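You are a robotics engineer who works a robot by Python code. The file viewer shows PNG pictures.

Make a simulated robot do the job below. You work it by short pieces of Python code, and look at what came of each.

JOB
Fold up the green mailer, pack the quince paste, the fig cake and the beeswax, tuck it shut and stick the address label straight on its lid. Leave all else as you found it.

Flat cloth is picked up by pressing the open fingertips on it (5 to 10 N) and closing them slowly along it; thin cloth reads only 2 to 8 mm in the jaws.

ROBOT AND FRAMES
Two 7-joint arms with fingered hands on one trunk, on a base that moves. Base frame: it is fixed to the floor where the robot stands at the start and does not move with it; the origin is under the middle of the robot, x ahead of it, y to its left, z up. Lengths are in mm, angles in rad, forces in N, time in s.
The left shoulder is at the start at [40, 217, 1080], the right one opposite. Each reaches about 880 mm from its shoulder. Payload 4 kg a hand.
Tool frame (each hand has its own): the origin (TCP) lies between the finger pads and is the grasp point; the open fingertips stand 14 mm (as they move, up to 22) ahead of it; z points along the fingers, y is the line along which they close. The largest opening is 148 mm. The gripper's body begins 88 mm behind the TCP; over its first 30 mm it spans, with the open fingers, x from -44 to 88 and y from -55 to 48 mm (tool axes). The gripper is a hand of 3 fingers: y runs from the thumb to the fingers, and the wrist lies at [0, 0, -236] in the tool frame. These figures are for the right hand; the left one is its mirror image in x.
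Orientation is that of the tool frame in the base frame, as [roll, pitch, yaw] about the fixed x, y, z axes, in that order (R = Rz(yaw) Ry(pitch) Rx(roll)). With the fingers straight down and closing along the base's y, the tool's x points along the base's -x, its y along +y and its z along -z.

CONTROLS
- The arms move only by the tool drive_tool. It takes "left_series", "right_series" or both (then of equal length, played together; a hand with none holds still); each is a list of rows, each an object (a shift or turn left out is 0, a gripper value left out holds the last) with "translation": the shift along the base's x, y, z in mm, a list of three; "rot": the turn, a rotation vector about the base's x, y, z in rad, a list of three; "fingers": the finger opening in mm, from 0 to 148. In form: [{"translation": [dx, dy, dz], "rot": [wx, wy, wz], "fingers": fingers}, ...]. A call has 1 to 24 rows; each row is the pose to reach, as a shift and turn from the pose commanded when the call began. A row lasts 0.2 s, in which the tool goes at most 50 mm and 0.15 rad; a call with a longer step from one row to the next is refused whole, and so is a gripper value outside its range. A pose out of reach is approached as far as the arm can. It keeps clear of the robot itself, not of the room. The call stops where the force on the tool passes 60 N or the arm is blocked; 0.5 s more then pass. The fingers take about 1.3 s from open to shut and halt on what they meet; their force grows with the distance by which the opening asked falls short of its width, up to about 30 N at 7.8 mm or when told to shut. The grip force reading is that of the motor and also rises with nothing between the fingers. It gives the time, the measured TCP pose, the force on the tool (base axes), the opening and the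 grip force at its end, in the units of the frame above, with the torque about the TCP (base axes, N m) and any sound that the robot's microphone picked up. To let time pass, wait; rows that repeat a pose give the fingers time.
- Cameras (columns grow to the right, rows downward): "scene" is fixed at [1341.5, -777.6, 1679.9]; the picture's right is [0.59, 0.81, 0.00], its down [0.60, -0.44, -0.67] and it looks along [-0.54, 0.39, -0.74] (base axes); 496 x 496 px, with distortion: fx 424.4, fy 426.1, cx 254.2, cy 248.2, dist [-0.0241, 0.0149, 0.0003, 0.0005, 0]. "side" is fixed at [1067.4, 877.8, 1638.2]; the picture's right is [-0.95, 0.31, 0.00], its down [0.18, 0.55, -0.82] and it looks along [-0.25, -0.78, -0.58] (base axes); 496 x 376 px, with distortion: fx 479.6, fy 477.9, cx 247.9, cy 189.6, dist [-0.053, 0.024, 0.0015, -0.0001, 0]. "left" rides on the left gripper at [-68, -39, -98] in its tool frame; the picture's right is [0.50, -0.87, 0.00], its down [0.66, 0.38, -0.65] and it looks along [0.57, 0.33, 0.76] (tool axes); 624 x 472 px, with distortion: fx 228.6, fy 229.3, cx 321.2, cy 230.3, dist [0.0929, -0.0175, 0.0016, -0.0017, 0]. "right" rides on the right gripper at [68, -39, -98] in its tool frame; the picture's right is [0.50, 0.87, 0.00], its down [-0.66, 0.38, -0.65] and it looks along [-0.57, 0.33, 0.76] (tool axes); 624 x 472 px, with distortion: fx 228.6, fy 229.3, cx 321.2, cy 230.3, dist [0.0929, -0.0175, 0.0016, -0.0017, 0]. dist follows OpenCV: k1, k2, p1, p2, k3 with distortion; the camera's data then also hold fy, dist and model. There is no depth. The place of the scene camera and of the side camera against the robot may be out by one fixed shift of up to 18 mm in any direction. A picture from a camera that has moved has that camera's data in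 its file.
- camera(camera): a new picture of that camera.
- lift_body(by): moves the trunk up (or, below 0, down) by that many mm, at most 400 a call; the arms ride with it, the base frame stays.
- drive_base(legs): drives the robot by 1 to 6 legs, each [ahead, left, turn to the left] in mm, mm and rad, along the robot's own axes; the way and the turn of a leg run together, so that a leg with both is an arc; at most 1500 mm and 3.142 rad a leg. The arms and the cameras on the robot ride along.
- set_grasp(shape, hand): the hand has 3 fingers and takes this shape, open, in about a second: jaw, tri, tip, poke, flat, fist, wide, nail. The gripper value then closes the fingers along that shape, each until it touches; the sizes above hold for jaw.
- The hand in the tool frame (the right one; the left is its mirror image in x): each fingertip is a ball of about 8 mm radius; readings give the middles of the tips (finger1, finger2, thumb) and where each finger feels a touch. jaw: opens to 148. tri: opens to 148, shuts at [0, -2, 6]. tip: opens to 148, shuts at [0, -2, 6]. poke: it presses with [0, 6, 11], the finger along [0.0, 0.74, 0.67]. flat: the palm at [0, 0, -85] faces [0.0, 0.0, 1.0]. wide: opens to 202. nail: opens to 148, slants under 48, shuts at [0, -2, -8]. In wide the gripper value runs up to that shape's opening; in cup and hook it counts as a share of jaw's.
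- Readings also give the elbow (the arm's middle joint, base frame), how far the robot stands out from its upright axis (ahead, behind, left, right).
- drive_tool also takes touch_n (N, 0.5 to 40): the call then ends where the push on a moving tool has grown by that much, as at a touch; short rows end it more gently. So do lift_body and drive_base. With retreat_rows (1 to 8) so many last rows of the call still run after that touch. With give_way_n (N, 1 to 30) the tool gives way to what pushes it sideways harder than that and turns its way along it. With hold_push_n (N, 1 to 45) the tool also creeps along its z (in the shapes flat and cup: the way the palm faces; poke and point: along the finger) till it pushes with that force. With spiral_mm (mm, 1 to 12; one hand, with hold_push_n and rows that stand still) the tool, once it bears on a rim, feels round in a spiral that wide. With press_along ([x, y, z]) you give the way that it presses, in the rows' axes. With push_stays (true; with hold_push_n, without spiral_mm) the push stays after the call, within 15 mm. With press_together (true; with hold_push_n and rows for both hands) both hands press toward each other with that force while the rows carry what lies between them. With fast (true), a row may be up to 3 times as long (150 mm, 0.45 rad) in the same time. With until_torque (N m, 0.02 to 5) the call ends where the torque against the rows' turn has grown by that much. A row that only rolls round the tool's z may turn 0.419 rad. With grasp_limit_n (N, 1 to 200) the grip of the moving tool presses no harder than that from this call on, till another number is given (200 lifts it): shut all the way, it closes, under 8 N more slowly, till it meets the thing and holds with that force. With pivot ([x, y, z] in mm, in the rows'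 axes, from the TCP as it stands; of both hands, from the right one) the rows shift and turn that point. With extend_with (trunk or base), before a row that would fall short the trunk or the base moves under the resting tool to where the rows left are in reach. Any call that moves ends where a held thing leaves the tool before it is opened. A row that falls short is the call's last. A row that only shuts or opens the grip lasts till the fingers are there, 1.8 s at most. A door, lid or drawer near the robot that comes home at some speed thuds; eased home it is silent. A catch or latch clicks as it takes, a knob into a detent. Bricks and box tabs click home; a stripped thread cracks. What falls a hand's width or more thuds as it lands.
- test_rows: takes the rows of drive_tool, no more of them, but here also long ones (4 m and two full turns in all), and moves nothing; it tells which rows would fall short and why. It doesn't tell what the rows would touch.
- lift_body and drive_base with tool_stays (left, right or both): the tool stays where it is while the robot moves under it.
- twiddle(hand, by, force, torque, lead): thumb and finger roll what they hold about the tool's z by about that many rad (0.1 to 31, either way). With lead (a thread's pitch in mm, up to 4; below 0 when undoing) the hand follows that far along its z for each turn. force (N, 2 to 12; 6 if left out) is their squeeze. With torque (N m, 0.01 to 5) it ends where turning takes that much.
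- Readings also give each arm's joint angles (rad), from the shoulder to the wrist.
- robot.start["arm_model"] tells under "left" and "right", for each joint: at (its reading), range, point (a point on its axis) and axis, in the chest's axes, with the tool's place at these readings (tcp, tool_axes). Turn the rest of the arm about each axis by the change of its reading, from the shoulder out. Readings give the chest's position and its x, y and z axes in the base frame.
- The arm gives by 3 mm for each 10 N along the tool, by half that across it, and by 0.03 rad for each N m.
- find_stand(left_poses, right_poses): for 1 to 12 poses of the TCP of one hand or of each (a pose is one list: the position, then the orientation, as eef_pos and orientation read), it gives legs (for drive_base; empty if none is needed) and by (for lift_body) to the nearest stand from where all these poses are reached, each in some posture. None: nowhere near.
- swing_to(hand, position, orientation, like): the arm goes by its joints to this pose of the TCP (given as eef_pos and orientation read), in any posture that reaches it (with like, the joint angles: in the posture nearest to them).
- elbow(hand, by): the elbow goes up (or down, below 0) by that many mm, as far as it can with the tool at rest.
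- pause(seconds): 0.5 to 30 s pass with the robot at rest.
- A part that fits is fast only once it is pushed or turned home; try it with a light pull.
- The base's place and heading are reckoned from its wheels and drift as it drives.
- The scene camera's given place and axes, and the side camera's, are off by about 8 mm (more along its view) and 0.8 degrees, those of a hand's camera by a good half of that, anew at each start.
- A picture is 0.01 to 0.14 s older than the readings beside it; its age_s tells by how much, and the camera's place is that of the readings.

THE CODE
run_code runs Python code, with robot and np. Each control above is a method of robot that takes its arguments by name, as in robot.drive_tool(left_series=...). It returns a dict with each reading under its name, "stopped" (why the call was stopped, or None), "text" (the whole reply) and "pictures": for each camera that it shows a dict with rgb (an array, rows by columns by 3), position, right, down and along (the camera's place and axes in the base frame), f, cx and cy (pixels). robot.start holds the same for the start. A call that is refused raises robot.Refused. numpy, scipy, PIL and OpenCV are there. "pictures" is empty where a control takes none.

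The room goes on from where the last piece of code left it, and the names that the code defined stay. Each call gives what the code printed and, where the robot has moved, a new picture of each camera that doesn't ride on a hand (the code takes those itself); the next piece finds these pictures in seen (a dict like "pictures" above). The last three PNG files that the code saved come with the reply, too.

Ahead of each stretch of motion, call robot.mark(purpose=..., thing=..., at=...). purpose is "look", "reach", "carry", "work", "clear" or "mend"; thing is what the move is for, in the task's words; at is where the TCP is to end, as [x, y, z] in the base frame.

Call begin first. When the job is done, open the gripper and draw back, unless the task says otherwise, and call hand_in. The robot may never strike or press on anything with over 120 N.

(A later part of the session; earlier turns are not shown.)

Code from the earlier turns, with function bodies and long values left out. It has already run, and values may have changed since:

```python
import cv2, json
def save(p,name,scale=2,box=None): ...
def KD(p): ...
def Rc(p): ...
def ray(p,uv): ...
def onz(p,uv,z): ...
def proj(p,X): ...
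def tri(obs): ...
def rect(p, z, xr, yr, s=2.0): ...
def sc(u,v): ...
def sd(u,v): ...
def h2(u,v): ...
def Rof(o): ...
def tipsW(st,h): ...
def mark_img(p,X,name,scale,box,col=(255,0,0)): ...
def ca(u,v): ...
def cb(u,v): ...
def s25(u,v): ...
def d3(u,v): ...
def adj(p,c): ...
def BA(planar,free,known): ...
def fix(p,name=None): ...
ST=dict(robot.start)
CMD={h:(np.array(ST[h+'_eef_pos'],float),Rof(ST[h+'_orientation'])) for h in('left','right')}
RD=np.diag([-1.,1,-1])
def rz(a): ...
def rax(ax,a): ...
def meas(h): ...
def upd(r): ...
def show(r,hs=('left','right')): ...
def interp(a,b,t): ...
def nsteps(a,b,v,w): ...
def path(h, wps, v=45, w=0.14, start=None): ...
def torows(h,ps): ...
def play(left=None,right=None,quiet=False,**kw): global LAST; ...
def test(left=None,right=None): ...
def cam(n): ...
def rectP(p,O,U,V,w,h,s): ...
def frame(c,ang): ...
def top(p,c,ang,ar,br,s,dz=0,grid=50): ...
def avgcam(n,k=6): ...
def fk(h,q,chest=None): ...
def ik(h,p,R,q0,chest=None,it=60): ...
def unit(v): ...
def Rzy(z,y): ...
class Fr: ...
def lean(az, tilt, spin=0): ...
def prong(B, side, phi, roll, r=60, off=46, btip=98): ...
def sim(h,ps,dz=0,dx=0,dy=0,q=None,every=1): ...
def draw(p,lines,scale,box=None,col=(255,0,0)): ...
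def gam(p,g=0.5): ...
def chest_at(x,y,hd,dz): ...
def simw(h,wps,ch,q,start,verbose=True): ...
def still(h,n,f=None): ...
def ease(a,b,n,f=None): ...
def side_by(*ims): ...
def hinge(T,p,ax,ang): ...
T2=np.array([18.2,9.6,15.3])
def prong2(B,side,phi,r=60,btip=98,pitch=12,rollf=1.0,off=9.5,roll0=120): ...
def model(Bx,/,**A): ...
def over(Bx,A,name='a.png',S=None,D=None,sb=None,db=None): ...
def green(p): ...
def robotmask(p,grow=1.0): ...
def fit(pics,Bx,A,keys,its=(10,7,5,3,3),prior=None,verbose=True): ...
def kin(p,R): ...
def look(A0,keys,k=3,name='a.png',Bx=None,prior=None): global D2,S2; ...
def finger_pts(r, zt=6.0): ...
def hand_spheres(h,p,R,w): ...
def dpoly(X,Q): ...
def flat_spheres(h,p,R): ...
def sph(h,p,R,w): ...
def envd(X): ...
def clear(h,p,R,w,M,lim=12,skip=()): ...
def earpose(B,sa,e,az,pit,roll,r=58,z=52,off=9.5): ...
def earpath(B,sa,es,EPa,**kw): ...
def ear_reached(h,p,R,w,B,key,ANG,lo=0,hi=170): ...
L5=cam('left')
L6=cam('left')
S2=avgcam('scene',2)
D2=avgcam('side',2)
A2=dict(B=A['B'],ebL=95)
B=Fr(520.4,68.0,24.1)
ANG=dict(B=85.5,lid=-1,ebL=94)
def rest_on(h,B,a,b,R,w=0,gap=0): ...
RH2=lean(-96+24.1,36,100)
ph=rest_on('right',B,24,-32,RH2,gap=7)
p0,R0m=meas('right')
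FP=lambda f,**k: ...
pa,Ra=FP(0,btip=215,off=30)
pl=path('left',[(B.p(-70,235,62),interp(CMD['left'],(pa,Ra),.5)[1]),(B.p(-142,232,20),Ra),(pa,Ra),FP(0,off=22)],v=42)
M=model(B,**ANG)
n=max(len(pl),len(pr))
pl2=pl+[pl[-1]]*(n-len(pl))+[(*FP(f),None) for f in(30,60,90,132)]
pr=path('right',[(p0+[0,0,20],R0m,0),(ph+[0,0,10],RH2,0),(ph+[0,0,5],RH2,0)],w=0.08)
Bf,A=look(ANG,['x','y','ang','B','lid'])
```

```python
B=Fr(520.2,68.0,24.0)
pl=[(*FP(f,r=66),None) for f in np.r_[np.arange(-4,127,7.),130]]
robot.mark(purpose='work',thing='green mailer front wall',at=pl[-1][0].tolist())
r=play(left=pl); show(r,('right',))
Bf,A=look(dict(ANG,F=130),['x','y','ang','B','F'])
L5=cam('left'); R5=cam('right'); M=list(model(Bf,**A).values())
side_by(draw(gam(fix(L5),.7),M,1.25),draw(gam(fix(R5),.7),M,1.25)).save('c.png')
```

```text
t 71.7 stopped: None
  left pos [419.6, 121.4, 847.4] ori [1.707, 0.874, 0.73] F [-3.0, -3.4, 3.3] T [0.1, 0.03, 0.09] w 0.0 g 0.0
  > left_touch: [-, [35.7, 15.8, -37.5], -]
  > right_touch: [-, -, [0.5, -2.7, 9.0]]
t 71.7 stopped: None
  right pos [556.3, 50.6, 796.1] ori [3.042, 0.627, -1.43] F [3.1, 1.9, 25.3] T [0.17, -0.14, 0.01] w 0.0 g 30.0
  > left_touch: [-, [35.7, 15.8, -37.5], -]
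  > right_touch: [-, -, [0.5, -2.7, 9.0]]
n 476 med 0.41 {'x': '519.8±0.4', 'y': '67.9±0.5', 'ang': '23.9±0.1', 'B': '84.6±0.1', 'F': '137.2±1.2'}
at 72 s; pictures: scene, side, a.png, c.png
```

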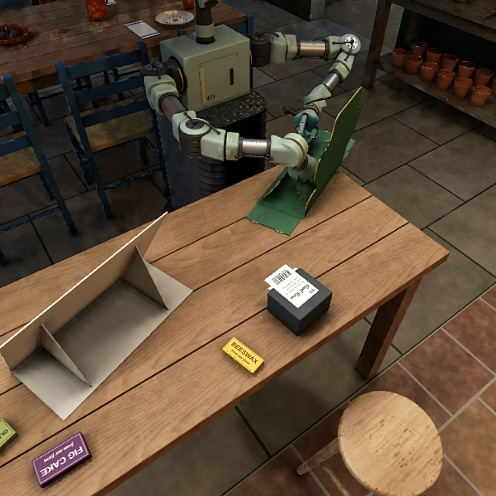

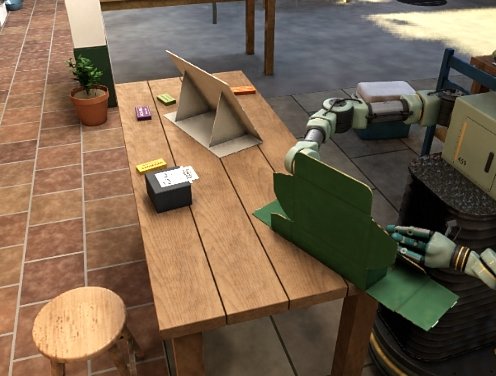

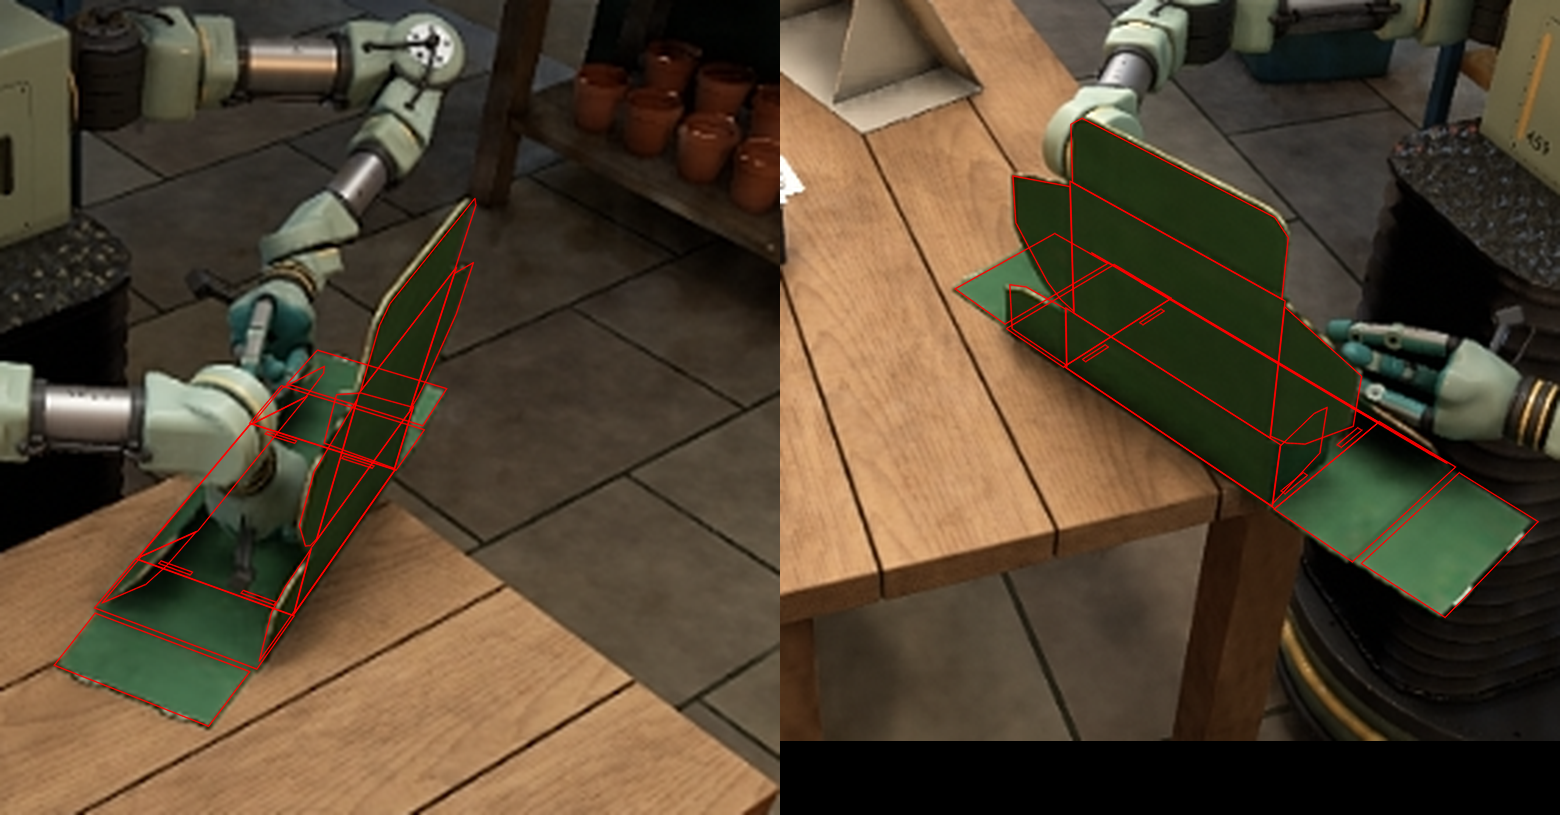

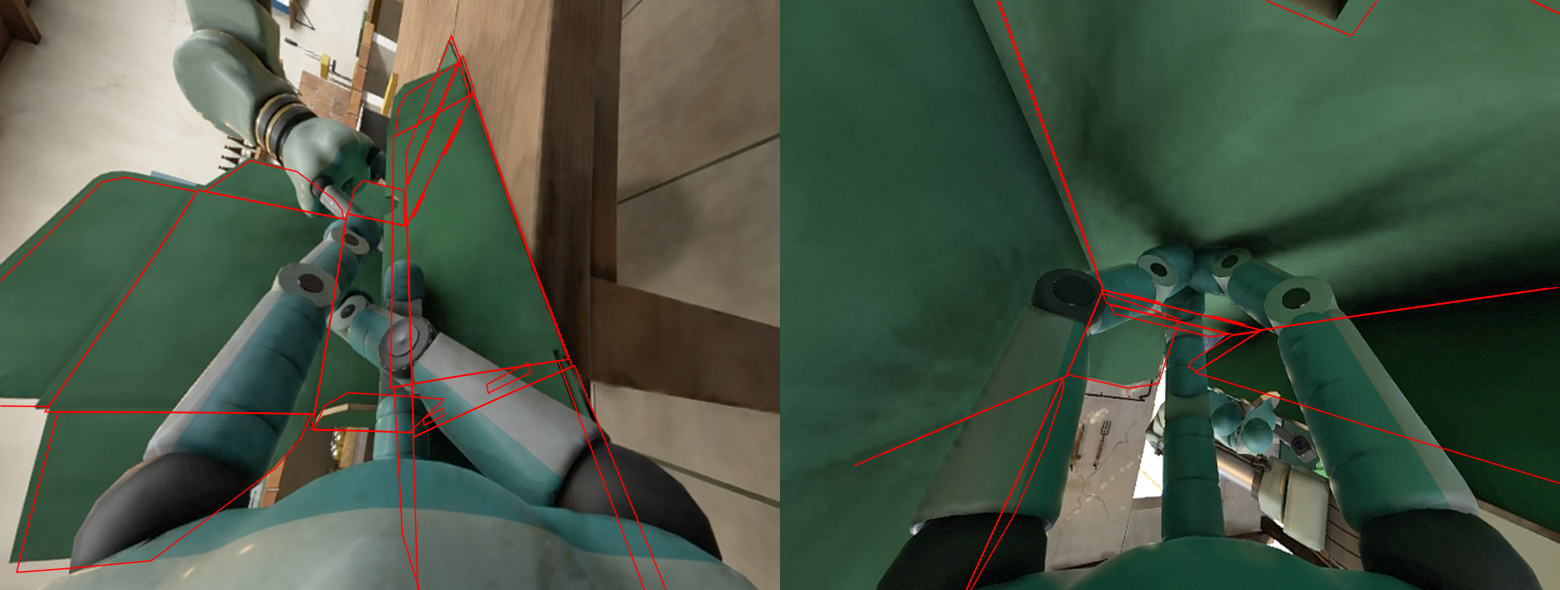

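```python
EPf=np.array([(-14,104,8,192),(0,103,12,192),(40,94,26,186),(90,84,36,172),(133,78,36,170)],float)
ep=earpath(B,-1,np.r_[-14,np.arange(-2,131,11),136,136],EPf,z=54)
print([clear('left',p,R,'flat',model(B,**ANG,F=90),skip=('efL',)) for p,R,_ in ep[::2]],ear_reached('left',*ep[-1][:2],'flat',B,'efL',dict(ANG,F=90)))
pl=[(*FP(f,r=66,btip=np.interp(f,[76,122],[100,78])),None) for f in(123,114,105,96,87,78)]
pl+=path('left',[ep[0][:2]],v=35,start=pl[-1][:2])
r=test(left=pl+ep[1:])
robot.mark(purpose='reach',thing='green mailer front left ear',at=pl[-1][0].tolist())
r=play(left=pl)
Bf,A=look(dict(ANG,F=90),['x','y','ang','B','F'])
L5=cam('left'); R5=cam('right'); M=list(model(B,**dict(ANG,F=90)).values())
side_by(draw(gam(fix(L5),.7),M,1.25),draw(gam(fix(R5),.7),M,1.25)).save('c.png')
```

```text
[{}, {}, {}, {}, {}, {}, {'F:f1': 11}, {'F:f1': 3}] (np.float64(169.0), 'f1')
left hand would fall short: row 8, 9, 10 (row 8: joint 4 at its end (1 is at the shoulder); short by 24.0 mm and 0.07 rad; another posture of the arm reaches the last pose; with extend_with the robot looks for a place from which the rows are in reach)
left fingertips at the last pose, as now bent (base frame): [[423.0, 129.0, 833.0], [451.0, 137.0, 832.0], [430.0, 138.0, 866.0]]
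t 74.0 stopped: None
  left pos [349.7, 141.1, 833.6] ori [1.566, 0.15, 0.64] F [-0.8, 0.7, -0.1] T [-0.02, 0.02, 0.02] w 0.0 g 0.1
  > left hand out of reach, approached as far as the arm can: row 8 (row 8: joint 4 at its end (1 is at the shoulder); short by 26.0 mm and 0.087 rad)
  > right_touch: [-, -, [0.7, -2.8, 8.0]]
n 457 med 0.32 {'x': '519.6±0.3', 'y': '67.4±0.5', 'ang': '23.9±0.1', 'B': '84.7±0.1', 'F': '89.9±0.8'}
at 74 s; pictures: scene, side, a.png, c.png
```

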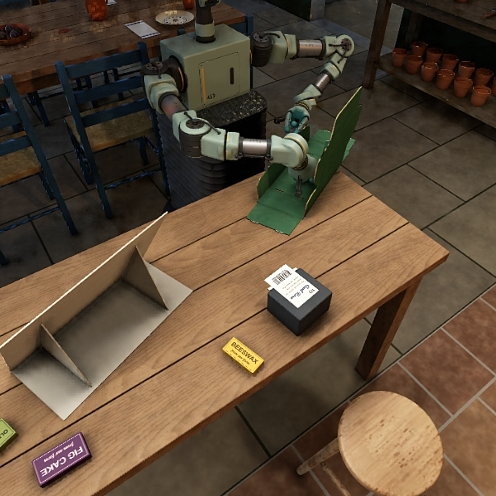

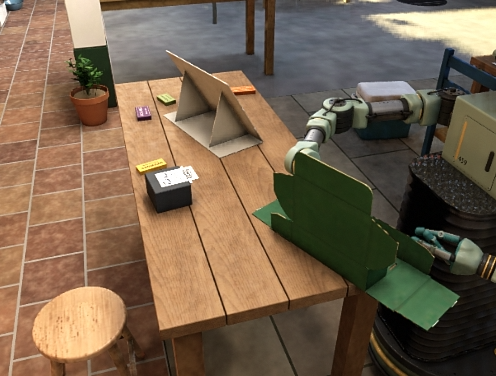

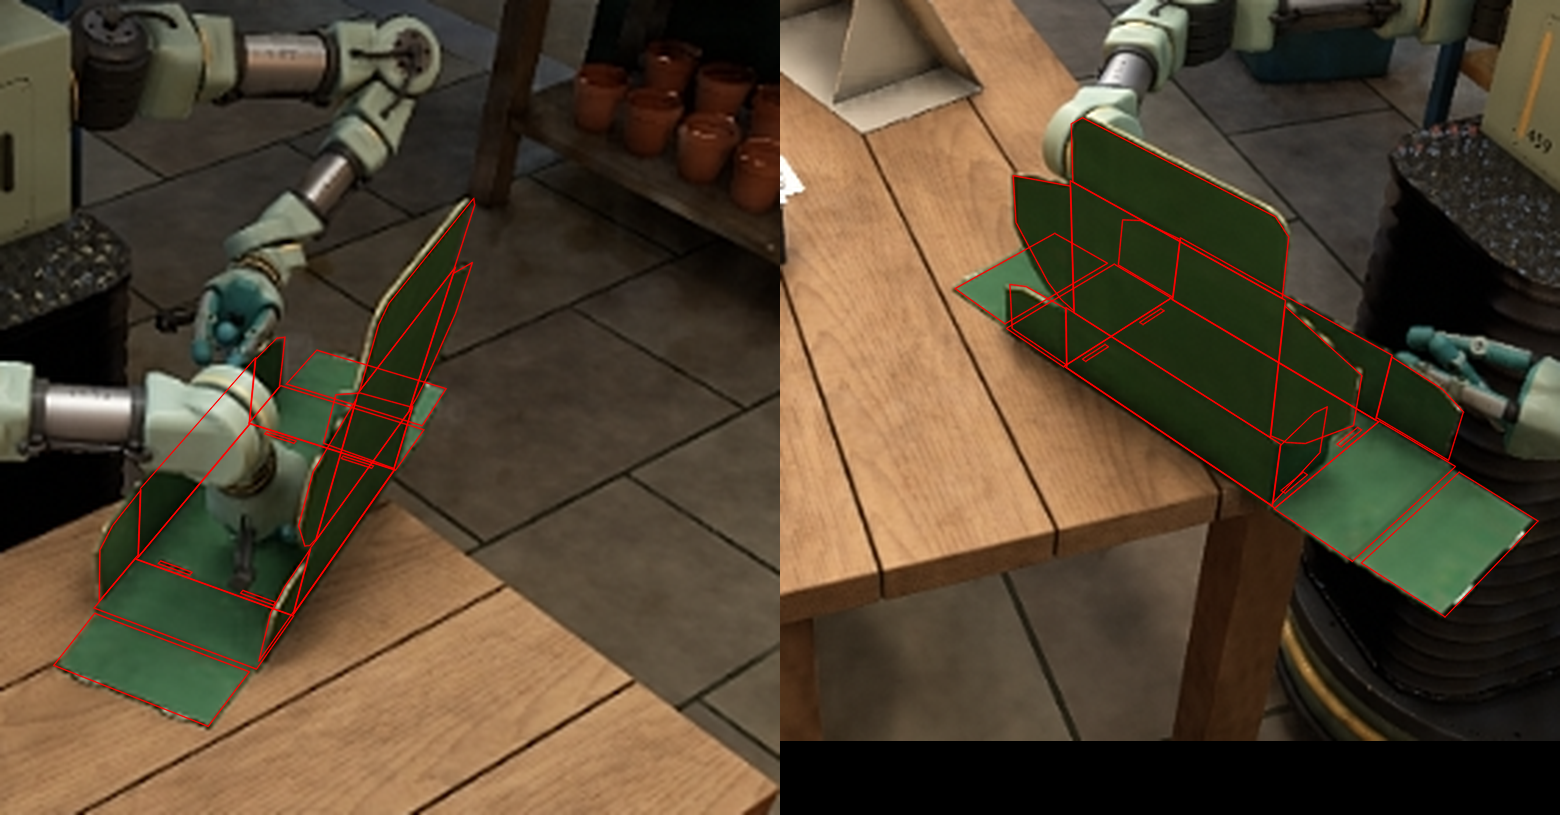

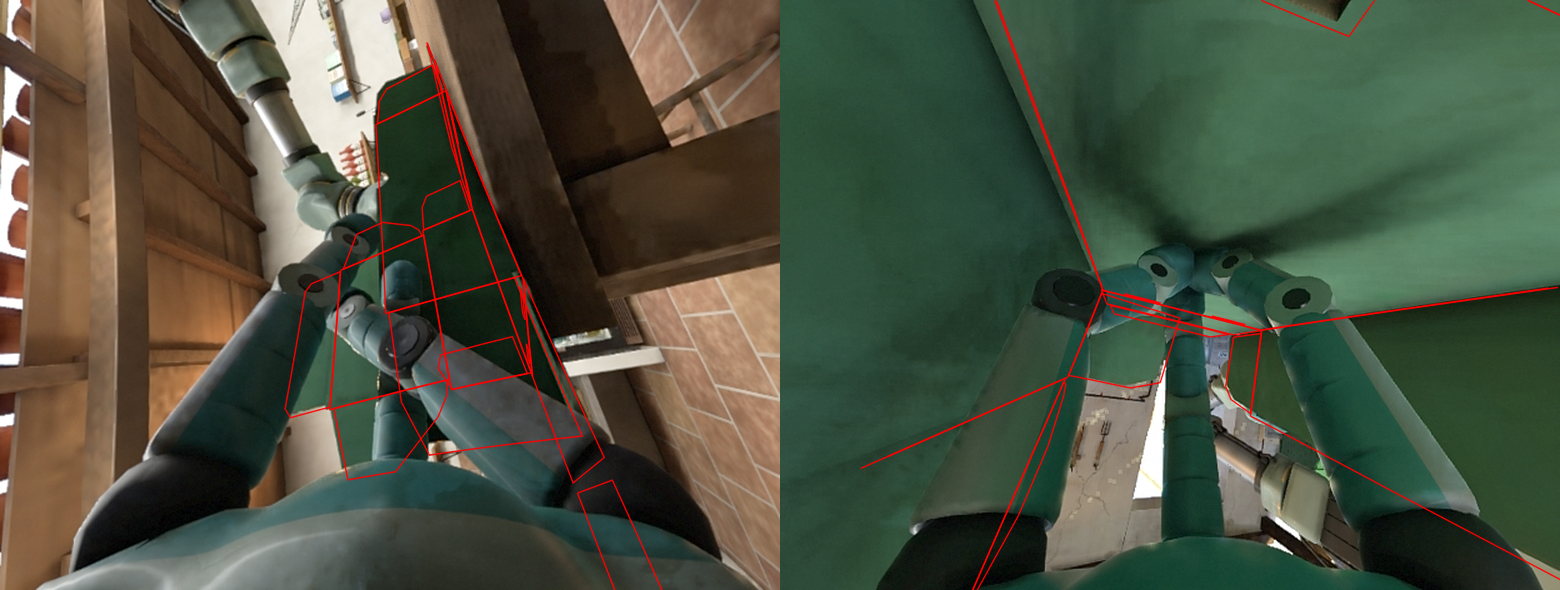

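```python
import re
def sync(h,verbose=True):
    t=robot.test_rows(**{h+'_series':[{'translation':[0,0,0]}]})['text']
    m=re.search(h+r' fingertips at the last pose[^\[]*(\[\[.*?\]\])',t); tips=np.array(json.loads(m.group(1)))
    d=(tips-tipsW(ST,h)).mean(0)
    if verbose: print(h,'commanded minus measured',d.round(1))
    CMD[h]=(meas(h)[0]+d,meas(h)[1]); return d
sync('left'); sync('right')
ANG=dict(B=84.7,lid=-1,ebL=94,F=90)
EPf=np.array([(-14,88,14,195),(0,87,16,197),(40,84,24,212),(90,80,30,240),(136,74,30,255)],float)
def epf(es): return [(*earpose(B,-1,e,*[np.interp(e,EPf[:,0],EPf[:,k]) for k in(1,2,3)],z=np.interp(e,[0,90],[48,32])),None) for e in es]
ep=epf(np.r_[-14,np.arange(-2,131,11),136,136])
print([clear('left',p,R,'flat',model(B,**ANG),skip=('efL',)) for p,R,_ in ep[::2]])
print([ear_reached('left',p,R,'flat',B,'efL',ANG) for p,R,_ in ep[::2]])
pl=path('left',[ep[0][:2]],v=35)
print([clear('left',p,R,'flat',model(B,**ANG)) for p,R,_ in pl])
r=test(left=pl+ep[1:])
```

```text
left commanded minus measured [ 0.3  0.3 -1.6]
right commanded minus measured [ -2.8  -1.9 -14.3]
[{}, {}, {}, {}, {}, {}, {}, {}]
[None, (np.float64(10.0), 'f2'), (np.float64(30.0), 'f2'), (np.float64(52.0), 'f2'), (np.float64(83.0), 'f1'), (np.float64(115.0), 'f1'), (np.float64(136.0), 'f1'), (np.float64(150.0), 'f1')]
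[{'efL:f2': 9}, {'efL:f2': 7}, {'efL:f2': 7}]
every row is in reach
left fingertips at the last pose, as now bent (base frame): [[453.0, 118.0, 841.0], [453.0, 133.0, 816.0], [473.0, 148.0, 848.0]]
at 74 s; pictures: scene, side
```

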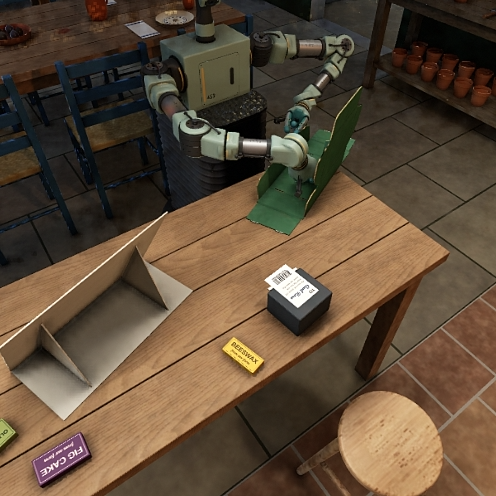

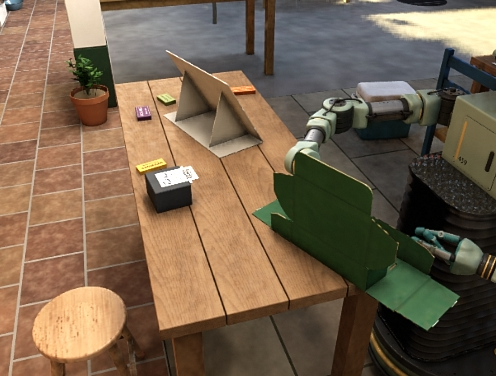

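```python
ep=epf(np.r_[-14,np.arange(-2,110,11),119.5,119.5])
pl=path('left',[ep[0][:2]],v=35)+ep[1:]
robot.mark(purpose='work',thing='green mailer front left ear',at=pl[-1][0].tolist())
r=play(left=pl)
L5=cam('left'); M=list(model(B,**ANG,efL=133).values())
pe,Re=pl[-1][:2]
pout=pe+B.R@[12,70,14]
robot.mark(purpose='clear',thing='green mailer front left ear',at=pout.tolist())
r=play(left=ease(CMD['left'],(pout,Re),4))
L6=cam('left'); R6=cam('right'); M2=list(model(B,**ANG,efL=95).values())
side_by(draw(gam(fix(L5),.7),M,1.25),draw(gam(fix(L6),.7),M2,1.25)).save('b.png')
draw(gam(fix(R6),.7),M2,4,(230,180,460,400)).save('c.png')
S2=avgcam('scene',2); D2=avgcam('side',2); over(B,dict(ANG,efL=95))
```

```text
t 78.2 stopped: None
  left pos [441.8, 153.4, 833.5] ori [2.599, 0.954, 1.111] F [0.4, 0.8, 0.1] T [-0.03, -0.02, 0.02] w 0.0 g 0.0
  > left_touch: [[-18.0, 12.7, 23.9], -, -]
  > right_touch: [-, -, [1.6, -2.5, 8.0]]
t 79.7 stopped: None
  left pos [422.7, 224.2, 849.0] ori [2.595, 0.951, 1.109] F [0.4, -0.7, -0.3] T [-0.02, -0.02, -0.02] w 142.3 g 0.0
  > right_touch: [-, -, [1.1, -3.4, 8.1]]
at 80 s; pictures: scene, side, b.png, c.png, a.png
```

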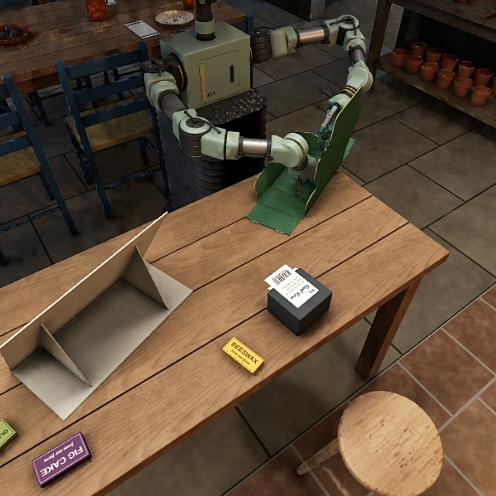

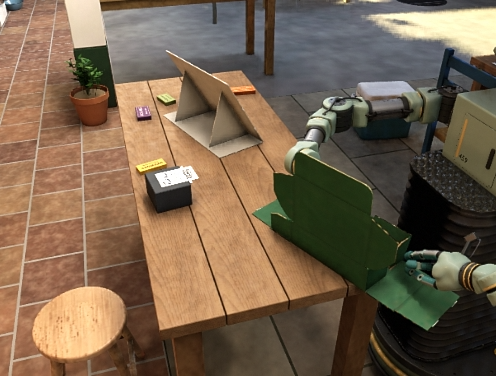

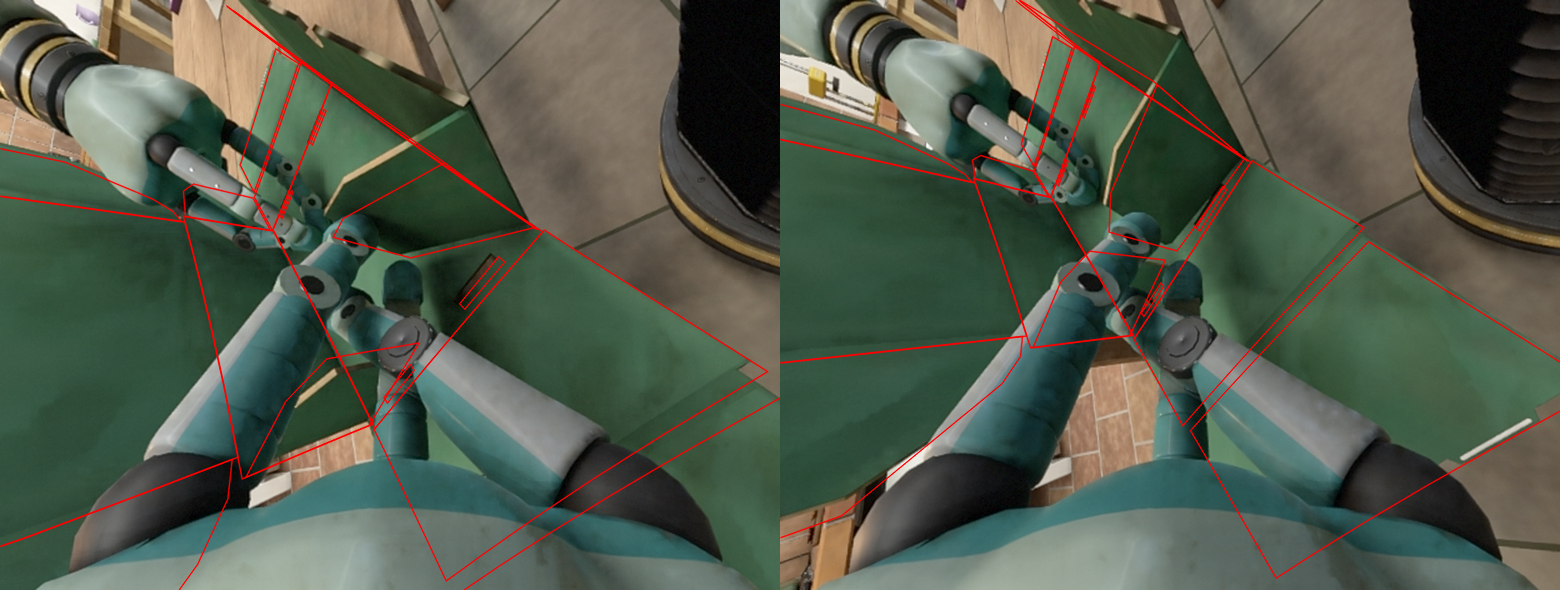

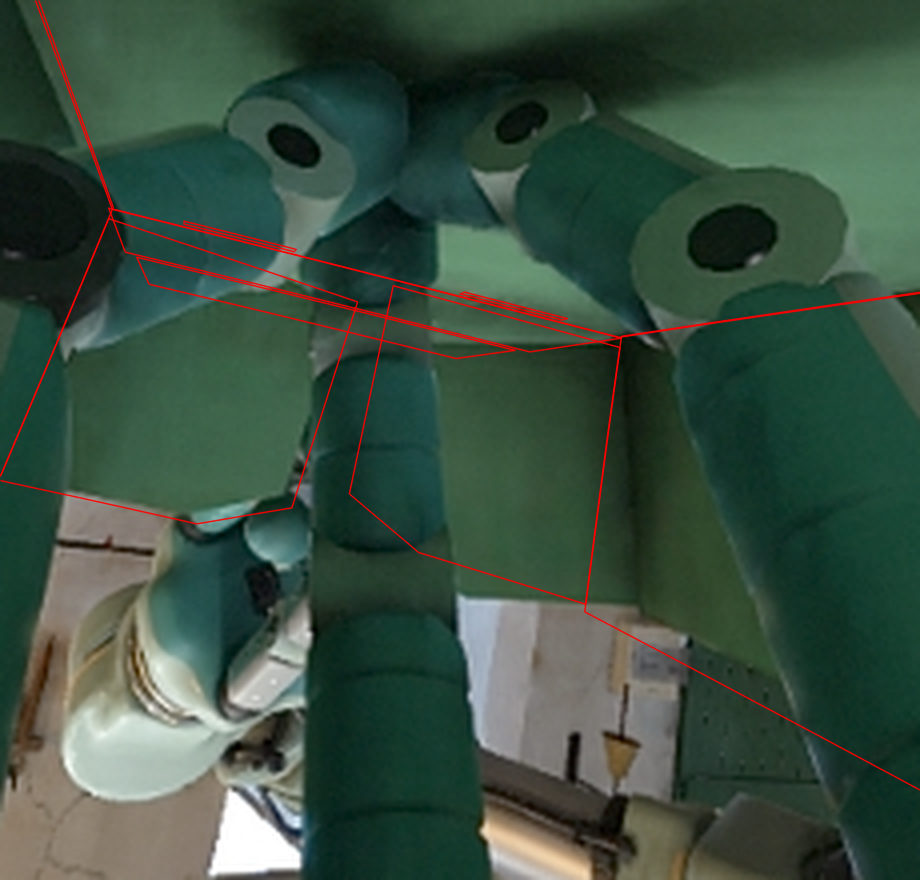

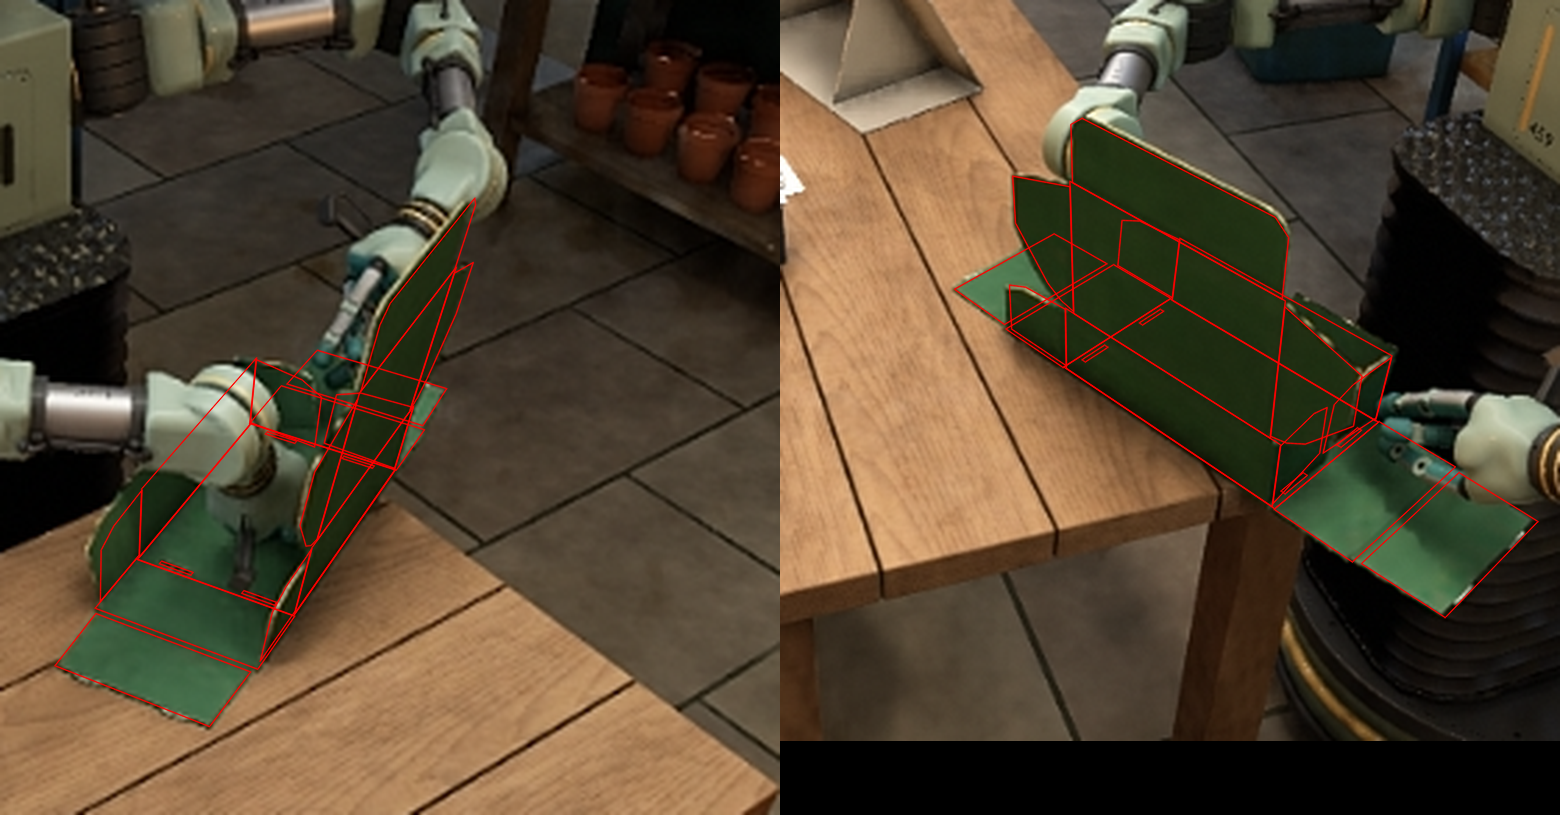

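```python
Bf,A=fit([fix(S2),fix(D2),fix(L6)],B,dict(ANG,F=78,efL=92),['x','y','ang','B','F','efL'],its=(6,4,3,3))
side_by(draw(gam(fix(L6),.7),list(model(Bf,**A).values()),3,(200,0,480,300)),draw(gam(fix(L6),.7),[],3,(200,0,480,300))).save('b.png')
over(Bf,A)
```

```text
n 479 med 0.43 {'x': '519.1±0.2', 'y': '67.3±0.2', 'ang': '24.0±0.1', 'B': '84.6±0.1', 'F': '78.4±0.2', 'efL': '99.3±5.0'}
at 80 s; pictures: b.png, a.png
```

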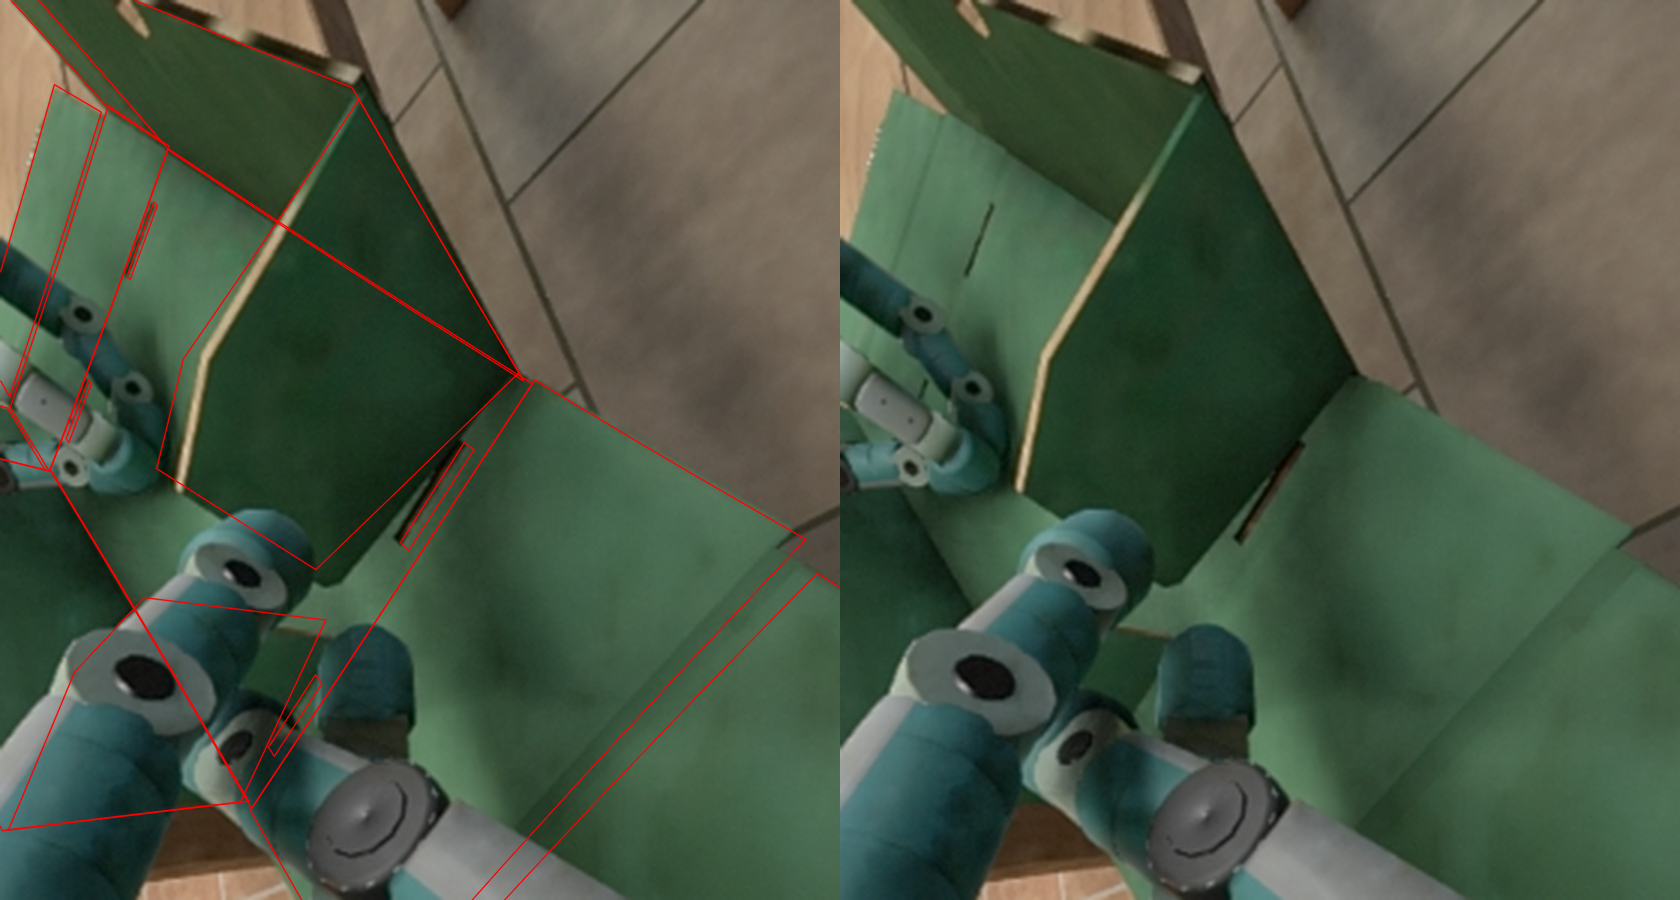

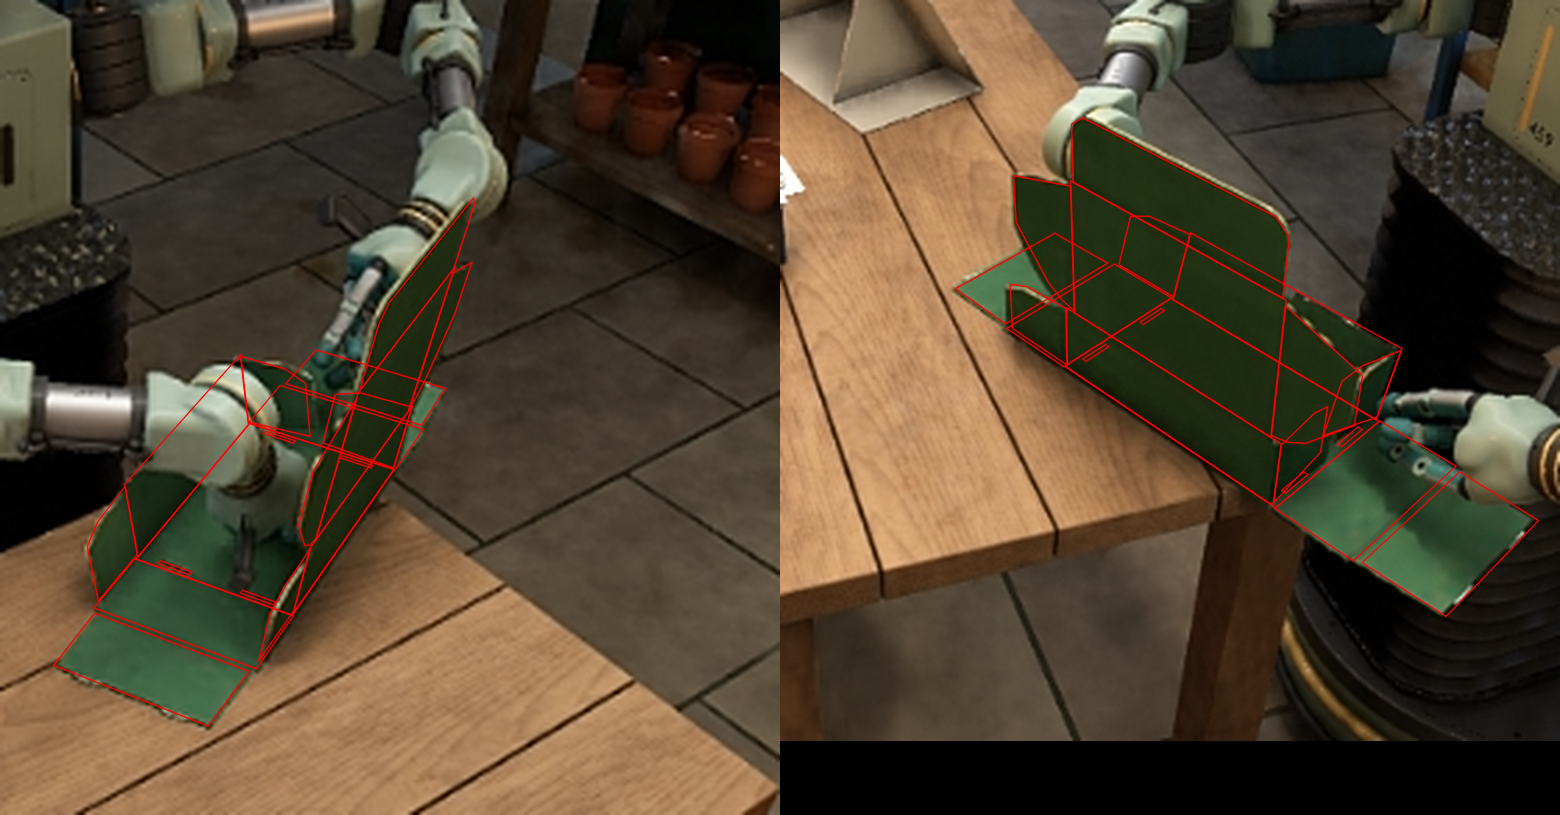

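```python
ANG=dict(B=84.7,lid=-1,ebL=94,F=78.4,efL=93)
def tippose(B,a,b,z,az,pit,roll):
    R=B.R@rz(az-90)@rax([1,0,0],pit)@rax([0,1,0],roll)@rax([1,0,0],-90)@RD
    return B.p(a,b,z)-R@T2,R
w1=tippose(B,-75,160,56,84,22,220); w2=tippose(B,-117,142,58,90,14,198); w3=tippose(B,-113,102,60,98,10,195); w4=tippose(B,-86.5,102,62,100,10,195)
pl=path('left',[w1,w2,w3,(*w4,None,8)],v=35)
print([c for c in[clear('left',p,R,'flat',model(B,**ANG)) for p,R,_ in pl]], ear_reached('left',*w4,'flat',B,'F',ANG,hi=120))
r=test(left=pl)
if 'would fall short' not in r['text']:
    robot.mark(purpose='mend',thing='green mailer front wall',at=pl[-1][0].tolist())
    r=play(left=pl+[pl[-1]])
    Bf,A=look(dict(ANG,F=92),['x','y','ang','B','F'],k=2)
    r=play(left=path('left',[(*w3,None,14),w2],v=35))
    Bf,A=look(dict(ANG,F=88),['x','y','ang','B','F'])
```

```text
[{}, {}, {}, {}, {}, {}, {}, {}, {'F:f2': 8, 'efL:f2': 8}, {'F:f2': 2, 'efL:f2': 2}, {'F:f2': -4, 'efL:f2': -4}, {'F:f2': -9, 'F:th': 7, 'efL:f2': -9, 'efL:th': 8}, {'F:f2': -3, 'F:th': 2, 'efL:f2': -9, 'efL:th': 3}] (np.float64(93.0), 'f2')
left hand would fall short: row 8, 9, 10, 11, 12, 13 (row 8: joint 4 at its end (1 is at the shoulder); short by 10.0 mm and 0.035 rad; the last pose is in reach with the trunk moved by 50.0 mm; with extend_with the robot looks for a place from which the rows are in reach)
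left fingertips at the last pose, as now bent (base frame): [[376.0, 108.0, 854.0], [397.0, 124.0, 843.0], [379.0, 137.0, 876.0]]
at 80 s; pictures: scene, side
```

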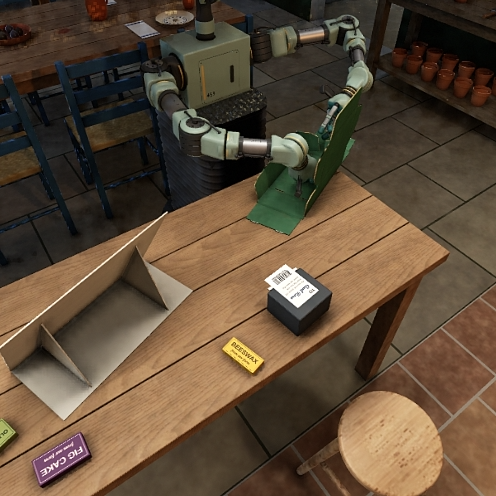

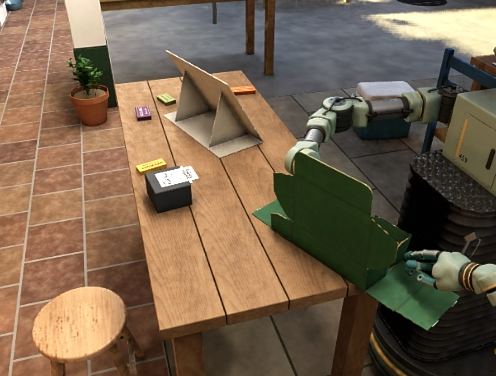

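```python
w2=tippose(B,-117,142,58,86,8,200); w3=tippose(B,-115,106,60,88,6,200)
for a in np.arange(-95,-84,1.):
    w4=tippose(B,a,106,61,89,6,200); e=ear_reached('left',*w4,'flat',B,'F',ANG,hi=120)
    if e and e[0]>=93: break
print(a,e)
pl=path('left',[w1,w2,w3,(*w4,None,8)],v=35)
print([c for c in[clear('left',p,R,'flat',model(B,**ANG)) for p,R,_ in pl]])
r=test(left=pl)
if 'would fall short' not in r['text']:
    robot.mark(purpose='mend',thing='green mailer front wall',at=pl[-1][0].tolist())
    r=play(left=pl+[pl[-1]])
    Bf,A=look(dict(ANG,F=92),['x','y','ang','B','F'],k=2)
    r=play(left=path('left',[(*w3,None,12),w2],v=35))
    Bf,A=look(dict(ANG,F=88),['x','y','ang','B','F'])
```

```text
-89.0 (np.float64(93.0), 'f2')
[{}, {}, {}, {}, {}, {}, {}, {}, {'F:f2': 8, 'efL:f2': 8}, {'F:f2': 2, 'efL:f2': 2}, {'F:f2': -4, 'F:th': 10, 'efL:f2': -4, 'efL:th': 11}, {'F:f2': -9, 'F:th': 5, 'efL:f2': -6, 'efL:th': 6}, {'F:f2': -6, 'F:th': 2, 'efL:f2': -7, 'efL:th': 3}]
every row is in reach
left fingertips at the last pose, as now bent (base frame): [[370.0, 116.0, 856.0], [393.0, 127.0, 842.0], [379.0, 146.0, 874.0]]
t 82.9 stopped: None
  left pos [370.2, 134.0, 841.3] ori [1.681, 0.346, 0.44] F [-0.3, -0.1, 0.1] T [-0.01, -0.03, -0.01] w 142.3 g 0.0
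  > left_touch: [-, [26.2, 13.1, 1.1], -]
  > right_touch: [-, -, [1.1, -2.8, 8.2]]
n 469 med 0.36 {'x': '519.3±0.3', 'y': '67.5±0.5', 'ang': '23.9±0.1', 'B': '84.7±0.1', 'F': '95.3±0.9'}
t 84.6 stopped: None
  left pos [329.8, 156.9, 838.5] ori [1.716, 0.349, 0.397] F [0.7, 0.5, -0.5] T [-0.03, -0.04, 0.0] w 142.3 g 0.0
  > right_touch: [-, -, [1.2, -2.8, 7.6]]
n 477 med 0.36 {'x': '519.2±0.4', 'y': '67.7±0.5', 'ang': '23.9±0.1', 'B': '84.6±0.1', 'F': '90.0±0.8'}
at 85 s; pictures: scene, side, a.png
```

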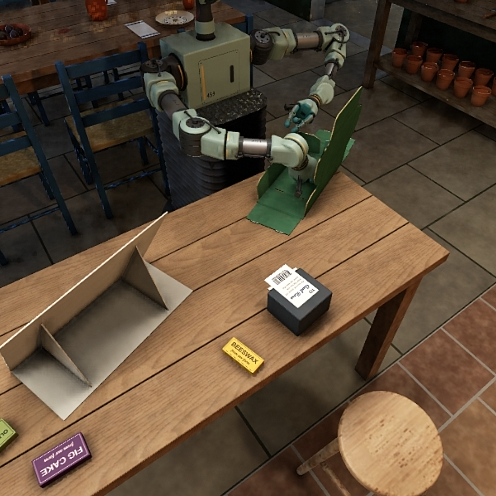

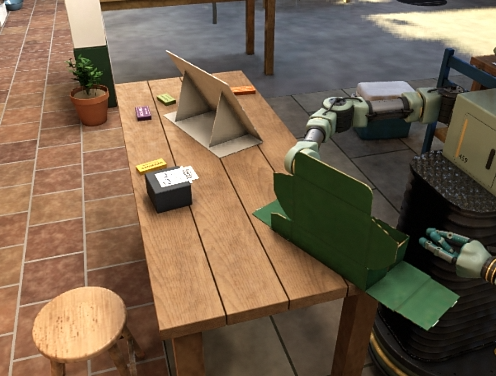

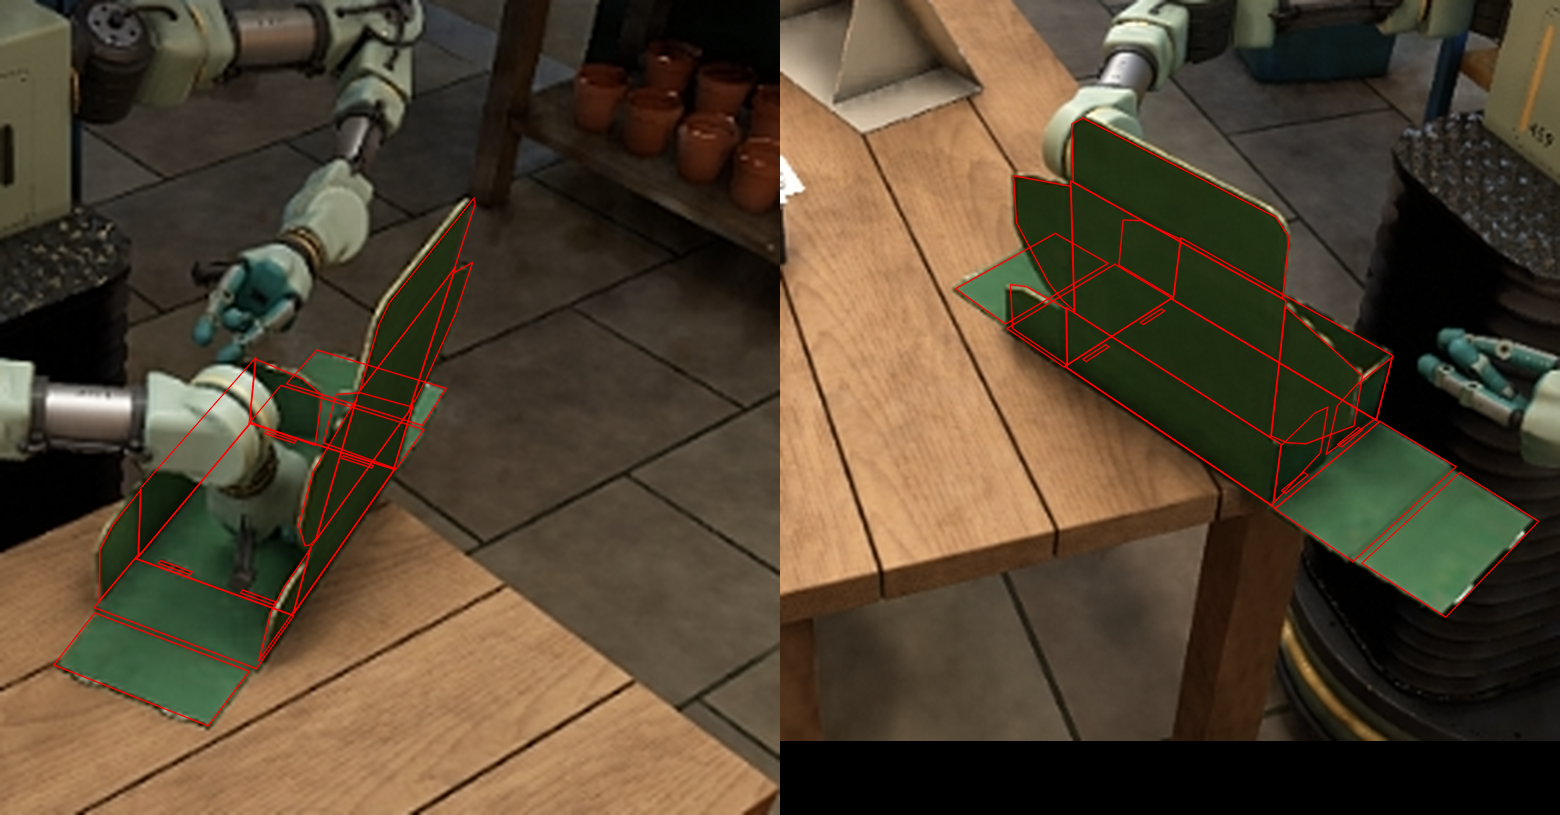

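```python
B=Fr(520.0,67.9,24.0); ANG=dict(B=84.7,lid=-1,ebL=94,F=90,efL=93)
def sidepose(B,s,b,z,tau,w,a=0,yaw=0):
    R=rz(yaw)@rax([1,0,0],-s*tau)@rz(120 if s>0 else 60)@RD
    r=max(5.5,w/2+8); t=np.array([s*.866*r,.5*r,6])
    return B.p(a,s*b,z)-B.R@R@t,B.R@R,w
def tip_on(o,i,d2,off=9):
    # fingertip centre (b,z) against the outer face of the inner wall
    o=np.radians(o); i=np.radians(i); u=lambda t:np.array([np.cos(t),np.sin(t)])
    return np.array([125.5,0])+79.5*u(o)+6*u(o+i/2)+d2*u(o+i)+off*u(o+i-np.pi/2)
SP=[]
for o,i,tau,w in[(-4,0,80,148),(2,5,78,148),(10,10,73,148),(20,15,68,148),(30,15,62,148),(40,15,56,148),(50,15,50,148),(60,15,45,148),(70,15,40,148),(80,15,36,148),(90,15,32,148),(90,30,30,148),(90,45,28,140),(90,60,26,125),(90,75,24,110),(90,90,22,95)]:
    b,z=tip_on(o,i,46); P_=sidepose(B,1,b,z,tau,w,a=-4); SP.append(P_)
    print(o,i,round(b),round(z),clear('left',*P_,model(B,**ANG,oL=o,iL=i)))
pre=sidepose(B,1,257,-26,80,148,a=-4)
pl=path('left',[(B.p(-135,265,10),interp(CMD['left'],pre[:2],.5)[1]),(B.p(-115,285,-75),pre[1]),(B.p(-60,282,-100),pre[1]),pre[:2]])
print([c for c in[clear('left',p,R,'flat',model(B,**ANG)) for p,R,_ in pl] if c])
r=test(left=pl[2::3]+[pl[-1]]+[(p,R,None) for p,R,w in SP[::2]]+[(*sidepose(B,1,110,35,0,8)[:2],None)])
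```

```text
-4 0 256 -18 {'iL:f2': -7}
2 5 258 0 {'iL:f2': -4}
10 10 256 23 {'iL:f2': -1}
20 15 248 49 {'iL:f2': -1}
30 15 238 70 {'iL:f2': -1}
40 15 224 88 {'iL:f2': -1}
50 15 207 104 {'iL:f2': 0}
60 15 188 116 {'iL:f2': -1}
70 15 167 126 {'iL:f2': 0}
80 15 145 131 {'iL:f2': -1}
90 15 122 132 {'iL:f2': -1}
90 30 109 130 {'iL:f2': -1}
90 45 97 124 {'iL:f2': -1}
90 60 87 115 {'iL:f2': -1}
90 75 80 105 {'iL:f2': -1}
90 90 75 93 {'iL:f2': 0}
[]
every row is in reach
left fingertips at the last pose, as now bent (base frame): [[453.0, 177.0, 808.0], [478.0, 164.0, 809.0], [451.0, 151.0, 834.0]]
at 85 s; pictures: scene, side
```

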